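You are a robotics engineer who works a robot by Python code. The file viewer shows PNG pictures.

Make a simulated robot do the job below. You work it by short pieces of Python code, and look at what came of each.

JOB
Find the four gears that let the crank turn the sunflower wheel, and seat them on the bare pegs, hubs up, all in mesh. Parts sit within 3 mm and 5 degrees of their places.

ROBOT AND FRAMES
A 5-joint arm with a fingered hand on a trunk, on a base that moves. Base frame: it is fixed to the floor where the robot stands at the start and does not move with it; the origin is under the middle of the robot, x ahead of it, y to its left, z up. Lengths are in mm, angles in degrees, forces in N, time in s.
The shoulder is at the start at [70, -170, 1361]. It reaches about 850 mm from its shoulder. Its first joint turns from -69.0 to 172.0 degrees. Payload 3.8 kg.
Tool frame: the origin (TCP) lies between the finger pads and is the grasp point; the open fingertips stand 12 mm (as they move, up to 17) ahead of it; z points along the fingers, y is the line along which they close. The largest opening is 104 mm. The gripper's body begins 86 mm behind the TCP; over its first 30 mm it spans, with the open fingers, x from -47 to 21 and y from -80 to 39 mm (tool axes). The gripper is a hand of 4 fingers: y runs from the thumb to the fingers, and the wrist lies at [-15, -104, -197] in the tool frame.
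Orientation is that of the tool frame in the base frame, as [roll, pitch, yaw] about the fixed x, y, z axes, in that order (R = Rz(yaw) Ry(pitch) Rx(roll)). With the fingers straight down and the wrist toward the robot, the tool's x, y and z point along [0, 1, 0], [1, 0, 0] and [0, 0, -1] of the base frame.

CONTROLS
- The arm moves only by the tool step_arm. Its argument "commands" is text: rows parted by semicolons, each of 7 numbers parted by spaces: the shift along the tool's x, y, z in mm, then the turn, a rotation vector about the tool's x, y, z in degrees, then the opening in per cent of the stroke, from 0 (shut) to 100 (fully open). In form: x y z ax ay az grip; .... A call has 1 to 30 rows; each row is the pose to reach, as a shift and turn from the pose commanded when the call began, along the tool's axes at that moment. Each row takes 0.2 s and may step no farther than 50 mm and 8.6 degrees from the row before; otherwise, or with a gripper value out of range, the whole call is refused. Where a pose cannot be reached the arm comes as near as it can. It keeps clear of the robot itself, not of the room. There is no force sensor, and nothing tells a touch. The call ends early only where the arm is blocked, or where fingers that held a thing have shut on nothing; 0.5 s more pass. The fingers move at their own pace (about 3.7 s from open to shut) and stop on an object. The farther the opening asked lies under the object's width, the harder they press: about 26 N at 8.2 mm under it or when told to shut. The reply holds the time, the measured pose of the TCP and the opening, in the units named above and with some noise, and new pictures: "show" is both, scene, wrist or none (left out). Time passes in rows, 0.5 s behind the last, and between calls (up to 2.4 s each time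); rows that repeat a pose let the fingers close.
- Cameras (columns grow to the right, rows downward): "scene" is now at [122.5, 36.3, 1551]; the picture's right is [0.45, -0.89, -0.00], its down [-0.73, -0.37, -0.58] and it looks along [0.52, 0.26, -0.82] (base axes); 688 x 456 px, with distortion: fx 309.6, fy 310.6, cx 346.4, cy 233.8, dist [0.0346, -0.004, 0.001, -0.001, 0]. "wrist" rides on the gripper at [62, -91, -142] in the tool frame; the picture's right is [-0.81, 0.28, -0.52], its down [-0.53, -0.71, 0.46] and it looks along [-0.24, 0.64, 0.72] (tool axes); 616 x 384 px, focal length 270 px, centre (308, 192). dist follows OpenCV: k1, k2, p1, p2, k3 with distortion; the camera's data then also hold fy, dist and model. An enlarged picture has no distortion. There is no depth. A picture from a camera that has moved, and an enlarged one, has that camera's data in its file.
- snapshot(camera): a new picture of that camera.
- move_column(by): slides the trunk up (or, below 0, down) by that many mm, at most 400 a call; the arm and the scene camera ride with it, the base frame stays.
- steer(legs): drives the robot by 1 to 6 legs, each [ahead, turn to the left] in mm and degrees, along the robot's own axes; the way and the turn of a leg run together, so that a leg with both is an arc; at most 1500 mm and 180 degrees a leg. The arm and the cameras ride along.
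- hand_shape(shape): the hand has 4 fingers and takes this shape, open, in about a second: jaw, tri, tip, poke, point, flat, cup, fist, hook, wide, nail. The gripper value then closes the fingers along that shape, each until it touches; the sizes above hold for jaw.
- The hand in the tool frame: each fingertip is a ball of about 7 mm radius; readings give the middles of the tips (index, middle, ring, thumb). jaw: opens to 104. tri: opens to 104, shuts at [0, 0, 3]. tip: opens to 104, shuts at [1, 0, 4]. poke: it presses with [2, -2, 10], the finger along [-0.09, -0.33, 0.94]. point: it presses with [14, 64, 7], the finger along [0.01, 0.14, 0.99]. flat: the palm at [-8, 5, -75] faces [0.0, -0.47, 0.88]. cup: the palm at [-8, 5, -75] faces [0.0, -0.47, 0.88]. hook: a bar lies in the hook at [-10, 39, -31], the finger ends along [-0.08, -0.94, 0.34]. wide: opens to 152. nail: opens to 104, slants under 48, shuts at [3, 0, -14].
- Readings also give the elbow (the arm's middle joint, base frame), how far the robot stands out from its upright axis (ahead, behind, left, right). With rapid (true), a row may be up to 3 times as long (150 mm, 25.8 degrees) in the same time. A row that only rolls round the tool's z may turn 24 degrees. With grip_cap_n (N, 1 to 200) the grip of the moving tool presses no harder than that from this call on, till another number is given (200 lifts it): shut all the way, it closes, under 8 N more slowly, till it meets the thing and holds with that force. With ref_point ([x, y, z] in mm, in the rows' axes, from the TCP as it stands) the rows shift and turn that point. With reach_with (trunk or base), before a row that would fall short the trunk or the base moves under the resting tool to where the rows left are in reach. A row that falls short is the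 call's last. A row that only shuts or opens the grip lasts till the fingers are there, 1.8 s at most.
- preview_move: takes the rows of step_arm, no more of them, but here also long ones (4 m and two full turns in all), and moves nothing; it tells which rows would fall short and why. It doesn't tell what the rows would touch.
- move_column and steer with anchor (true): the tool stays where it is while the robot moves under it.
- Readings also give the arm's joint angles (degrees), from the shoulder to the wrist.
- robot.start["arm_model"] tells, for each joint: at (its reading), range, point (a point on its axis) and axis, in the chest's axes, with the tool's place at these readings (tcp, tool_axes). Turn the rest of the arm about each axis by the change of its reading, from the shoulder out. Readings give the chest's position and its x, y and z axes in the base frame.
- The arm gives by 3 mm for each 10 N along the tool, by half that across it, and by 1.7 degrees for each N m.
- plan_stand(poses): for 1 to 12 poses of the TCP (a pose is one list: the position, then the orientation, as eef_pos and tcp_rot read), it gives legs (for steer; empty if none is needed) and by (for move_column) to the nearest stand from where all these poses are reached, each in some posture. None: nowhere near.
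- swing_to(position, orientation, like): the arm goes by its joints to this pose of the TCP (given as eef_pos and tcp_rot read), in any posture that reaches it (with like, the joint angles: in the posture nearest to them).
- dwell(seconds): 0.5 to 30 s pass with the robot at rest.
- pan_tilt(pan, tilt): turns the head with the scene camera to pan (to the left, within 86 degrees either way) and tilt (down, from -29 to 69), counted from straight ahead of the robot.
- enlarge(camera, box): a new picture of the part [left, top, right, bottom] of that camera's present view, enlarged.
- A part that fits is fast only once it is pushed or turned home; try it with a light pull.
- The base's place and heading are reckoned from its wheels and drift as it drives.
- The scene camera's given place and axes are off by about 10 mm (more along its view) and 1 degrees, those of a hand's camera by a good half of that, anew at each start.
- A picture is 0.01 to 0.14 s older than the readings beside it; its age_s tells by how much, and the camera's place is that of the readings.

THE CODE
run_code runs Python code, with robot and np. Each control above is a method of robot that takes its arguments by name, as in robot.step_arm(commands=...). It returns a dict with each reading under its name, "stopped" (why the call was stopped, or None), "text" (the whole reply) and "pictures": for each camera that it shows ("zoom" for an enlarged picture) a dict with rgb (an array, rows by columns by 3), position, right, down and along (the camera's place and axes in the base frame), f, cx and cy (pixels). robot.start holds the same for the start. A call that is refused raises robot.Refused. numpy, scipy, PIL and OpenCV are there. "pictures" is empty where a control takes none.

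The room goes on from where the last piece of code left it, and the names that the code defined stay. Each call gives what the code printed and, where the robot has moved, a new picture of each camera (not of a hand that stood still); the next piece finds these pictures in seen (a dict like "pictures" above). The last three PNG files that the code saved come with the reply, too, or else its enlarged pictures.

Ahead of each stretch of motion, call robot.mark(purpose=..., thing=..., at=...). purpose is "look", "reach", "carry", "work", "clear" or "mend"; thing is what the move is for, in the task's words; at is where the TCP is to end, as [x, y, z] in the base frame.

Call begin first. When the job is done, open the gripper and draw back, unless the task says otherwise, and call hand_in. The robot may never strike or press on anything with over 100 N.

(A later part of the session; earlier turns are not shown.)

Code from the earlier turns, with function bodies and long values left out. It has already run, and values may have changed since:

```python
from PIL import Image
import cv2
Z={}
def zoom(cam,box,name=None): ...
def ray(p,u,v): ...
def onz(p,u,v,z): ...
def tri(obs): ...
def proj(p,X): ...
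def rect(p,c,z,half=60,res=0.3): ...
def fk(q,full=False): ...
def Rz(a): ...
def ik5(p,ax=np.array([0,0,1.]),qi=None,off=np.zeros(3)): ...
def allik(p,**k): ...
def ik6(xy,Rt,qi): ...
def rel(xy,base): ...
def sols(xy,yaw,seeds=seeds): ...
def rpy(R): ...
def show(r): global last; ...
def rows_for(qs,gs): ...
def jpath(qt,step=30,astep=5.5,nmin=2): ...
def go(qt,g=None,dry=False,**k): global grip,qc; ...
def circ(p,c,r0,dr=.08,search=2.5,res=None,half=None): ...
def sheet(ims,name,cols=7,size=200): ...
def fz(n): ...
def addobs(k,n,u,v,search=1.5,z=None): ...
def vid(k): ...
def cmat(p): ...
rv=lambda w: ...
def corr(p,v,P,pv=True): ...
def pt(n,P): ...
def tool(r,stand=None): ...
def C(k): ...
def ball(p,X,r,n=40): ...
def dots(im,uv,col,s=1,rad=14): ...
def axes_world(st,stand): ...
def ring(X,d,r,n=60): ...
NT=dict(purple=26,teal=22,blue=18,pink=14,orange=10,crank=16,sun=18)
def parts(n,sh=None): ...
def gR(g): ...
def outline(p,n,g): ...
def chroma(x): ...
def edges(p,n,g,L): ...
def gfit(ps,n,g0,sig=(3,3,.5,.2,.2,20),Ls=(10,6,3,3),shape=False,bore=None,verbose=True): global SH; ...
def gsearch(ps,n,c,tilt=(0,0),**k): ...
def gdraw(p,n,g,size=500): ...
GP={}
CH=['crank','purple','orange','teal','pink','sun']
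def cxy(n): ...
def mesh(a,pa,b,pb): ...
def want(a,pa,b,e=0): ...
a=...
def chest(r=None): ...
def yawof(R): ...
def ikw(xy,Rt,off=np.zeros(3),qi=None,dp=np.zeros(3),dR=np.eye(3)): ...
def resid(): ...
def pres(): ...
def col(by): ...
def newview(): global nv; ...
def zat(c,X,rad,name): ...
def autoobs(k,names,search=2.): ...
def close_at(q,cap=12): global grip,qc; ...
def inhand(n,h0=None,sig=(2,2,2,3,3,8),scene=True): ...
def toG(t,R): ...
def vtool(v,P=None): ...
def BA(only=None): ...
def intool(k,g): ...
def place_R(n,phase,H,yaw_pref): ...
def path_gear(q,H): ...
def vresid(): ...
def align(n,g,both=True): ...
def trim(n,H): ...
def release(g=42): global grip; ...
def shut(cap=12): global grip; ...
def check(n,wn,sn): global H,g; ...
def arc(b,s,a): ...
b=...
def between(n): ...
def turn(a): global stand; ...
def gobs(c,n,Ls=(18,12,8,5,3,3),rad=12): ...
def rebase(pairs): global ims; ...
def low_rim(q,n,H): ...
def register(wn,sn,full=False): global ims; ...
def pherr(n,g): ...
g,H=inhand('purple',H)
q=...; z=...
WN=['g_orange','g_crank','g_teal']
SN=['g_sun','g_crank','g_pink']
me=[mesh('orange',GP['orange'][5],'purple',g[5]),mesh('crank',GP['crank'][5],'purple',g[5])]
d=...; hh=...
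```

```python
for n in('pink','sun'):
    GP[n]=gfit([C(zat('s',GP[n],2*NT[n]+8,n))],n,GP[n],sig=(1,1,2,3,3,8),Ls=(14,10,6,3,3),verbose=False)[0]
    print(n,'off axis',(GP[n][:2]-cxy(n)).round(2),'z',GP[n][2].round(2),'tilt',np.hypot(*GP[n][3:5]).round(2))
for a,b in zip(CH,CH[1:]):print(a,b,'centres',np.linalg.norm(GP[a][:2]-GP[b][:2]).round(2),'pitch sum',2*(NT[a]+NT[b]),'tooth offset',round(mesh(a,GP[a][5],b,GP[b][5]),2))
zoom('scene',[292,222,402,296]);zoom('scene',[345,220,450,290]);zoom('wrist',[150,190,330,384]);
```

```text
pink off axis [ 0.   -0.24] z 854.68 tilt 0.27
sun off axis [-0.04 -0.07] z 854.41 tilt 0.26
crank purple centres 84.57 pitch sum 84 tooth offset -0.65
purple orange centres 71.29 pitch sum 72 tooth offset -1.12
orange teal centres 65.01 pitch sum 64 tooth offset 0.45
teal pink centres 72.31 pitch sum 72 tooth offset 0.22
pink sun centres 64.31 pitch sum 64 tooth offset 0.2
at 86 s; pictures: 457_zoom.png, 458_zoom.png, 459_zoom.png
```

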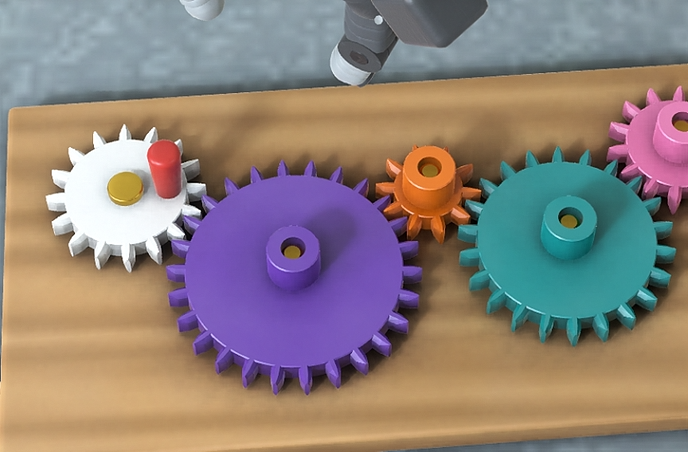

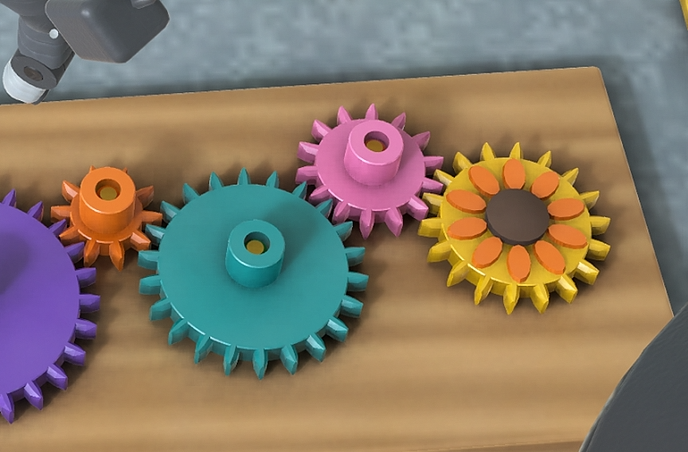

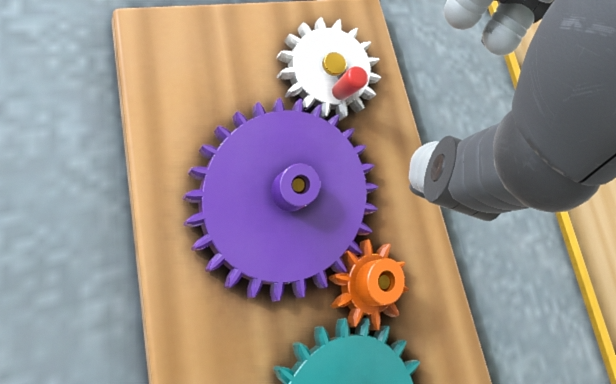

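Request:
hand_in()

```text
Handed in.
```

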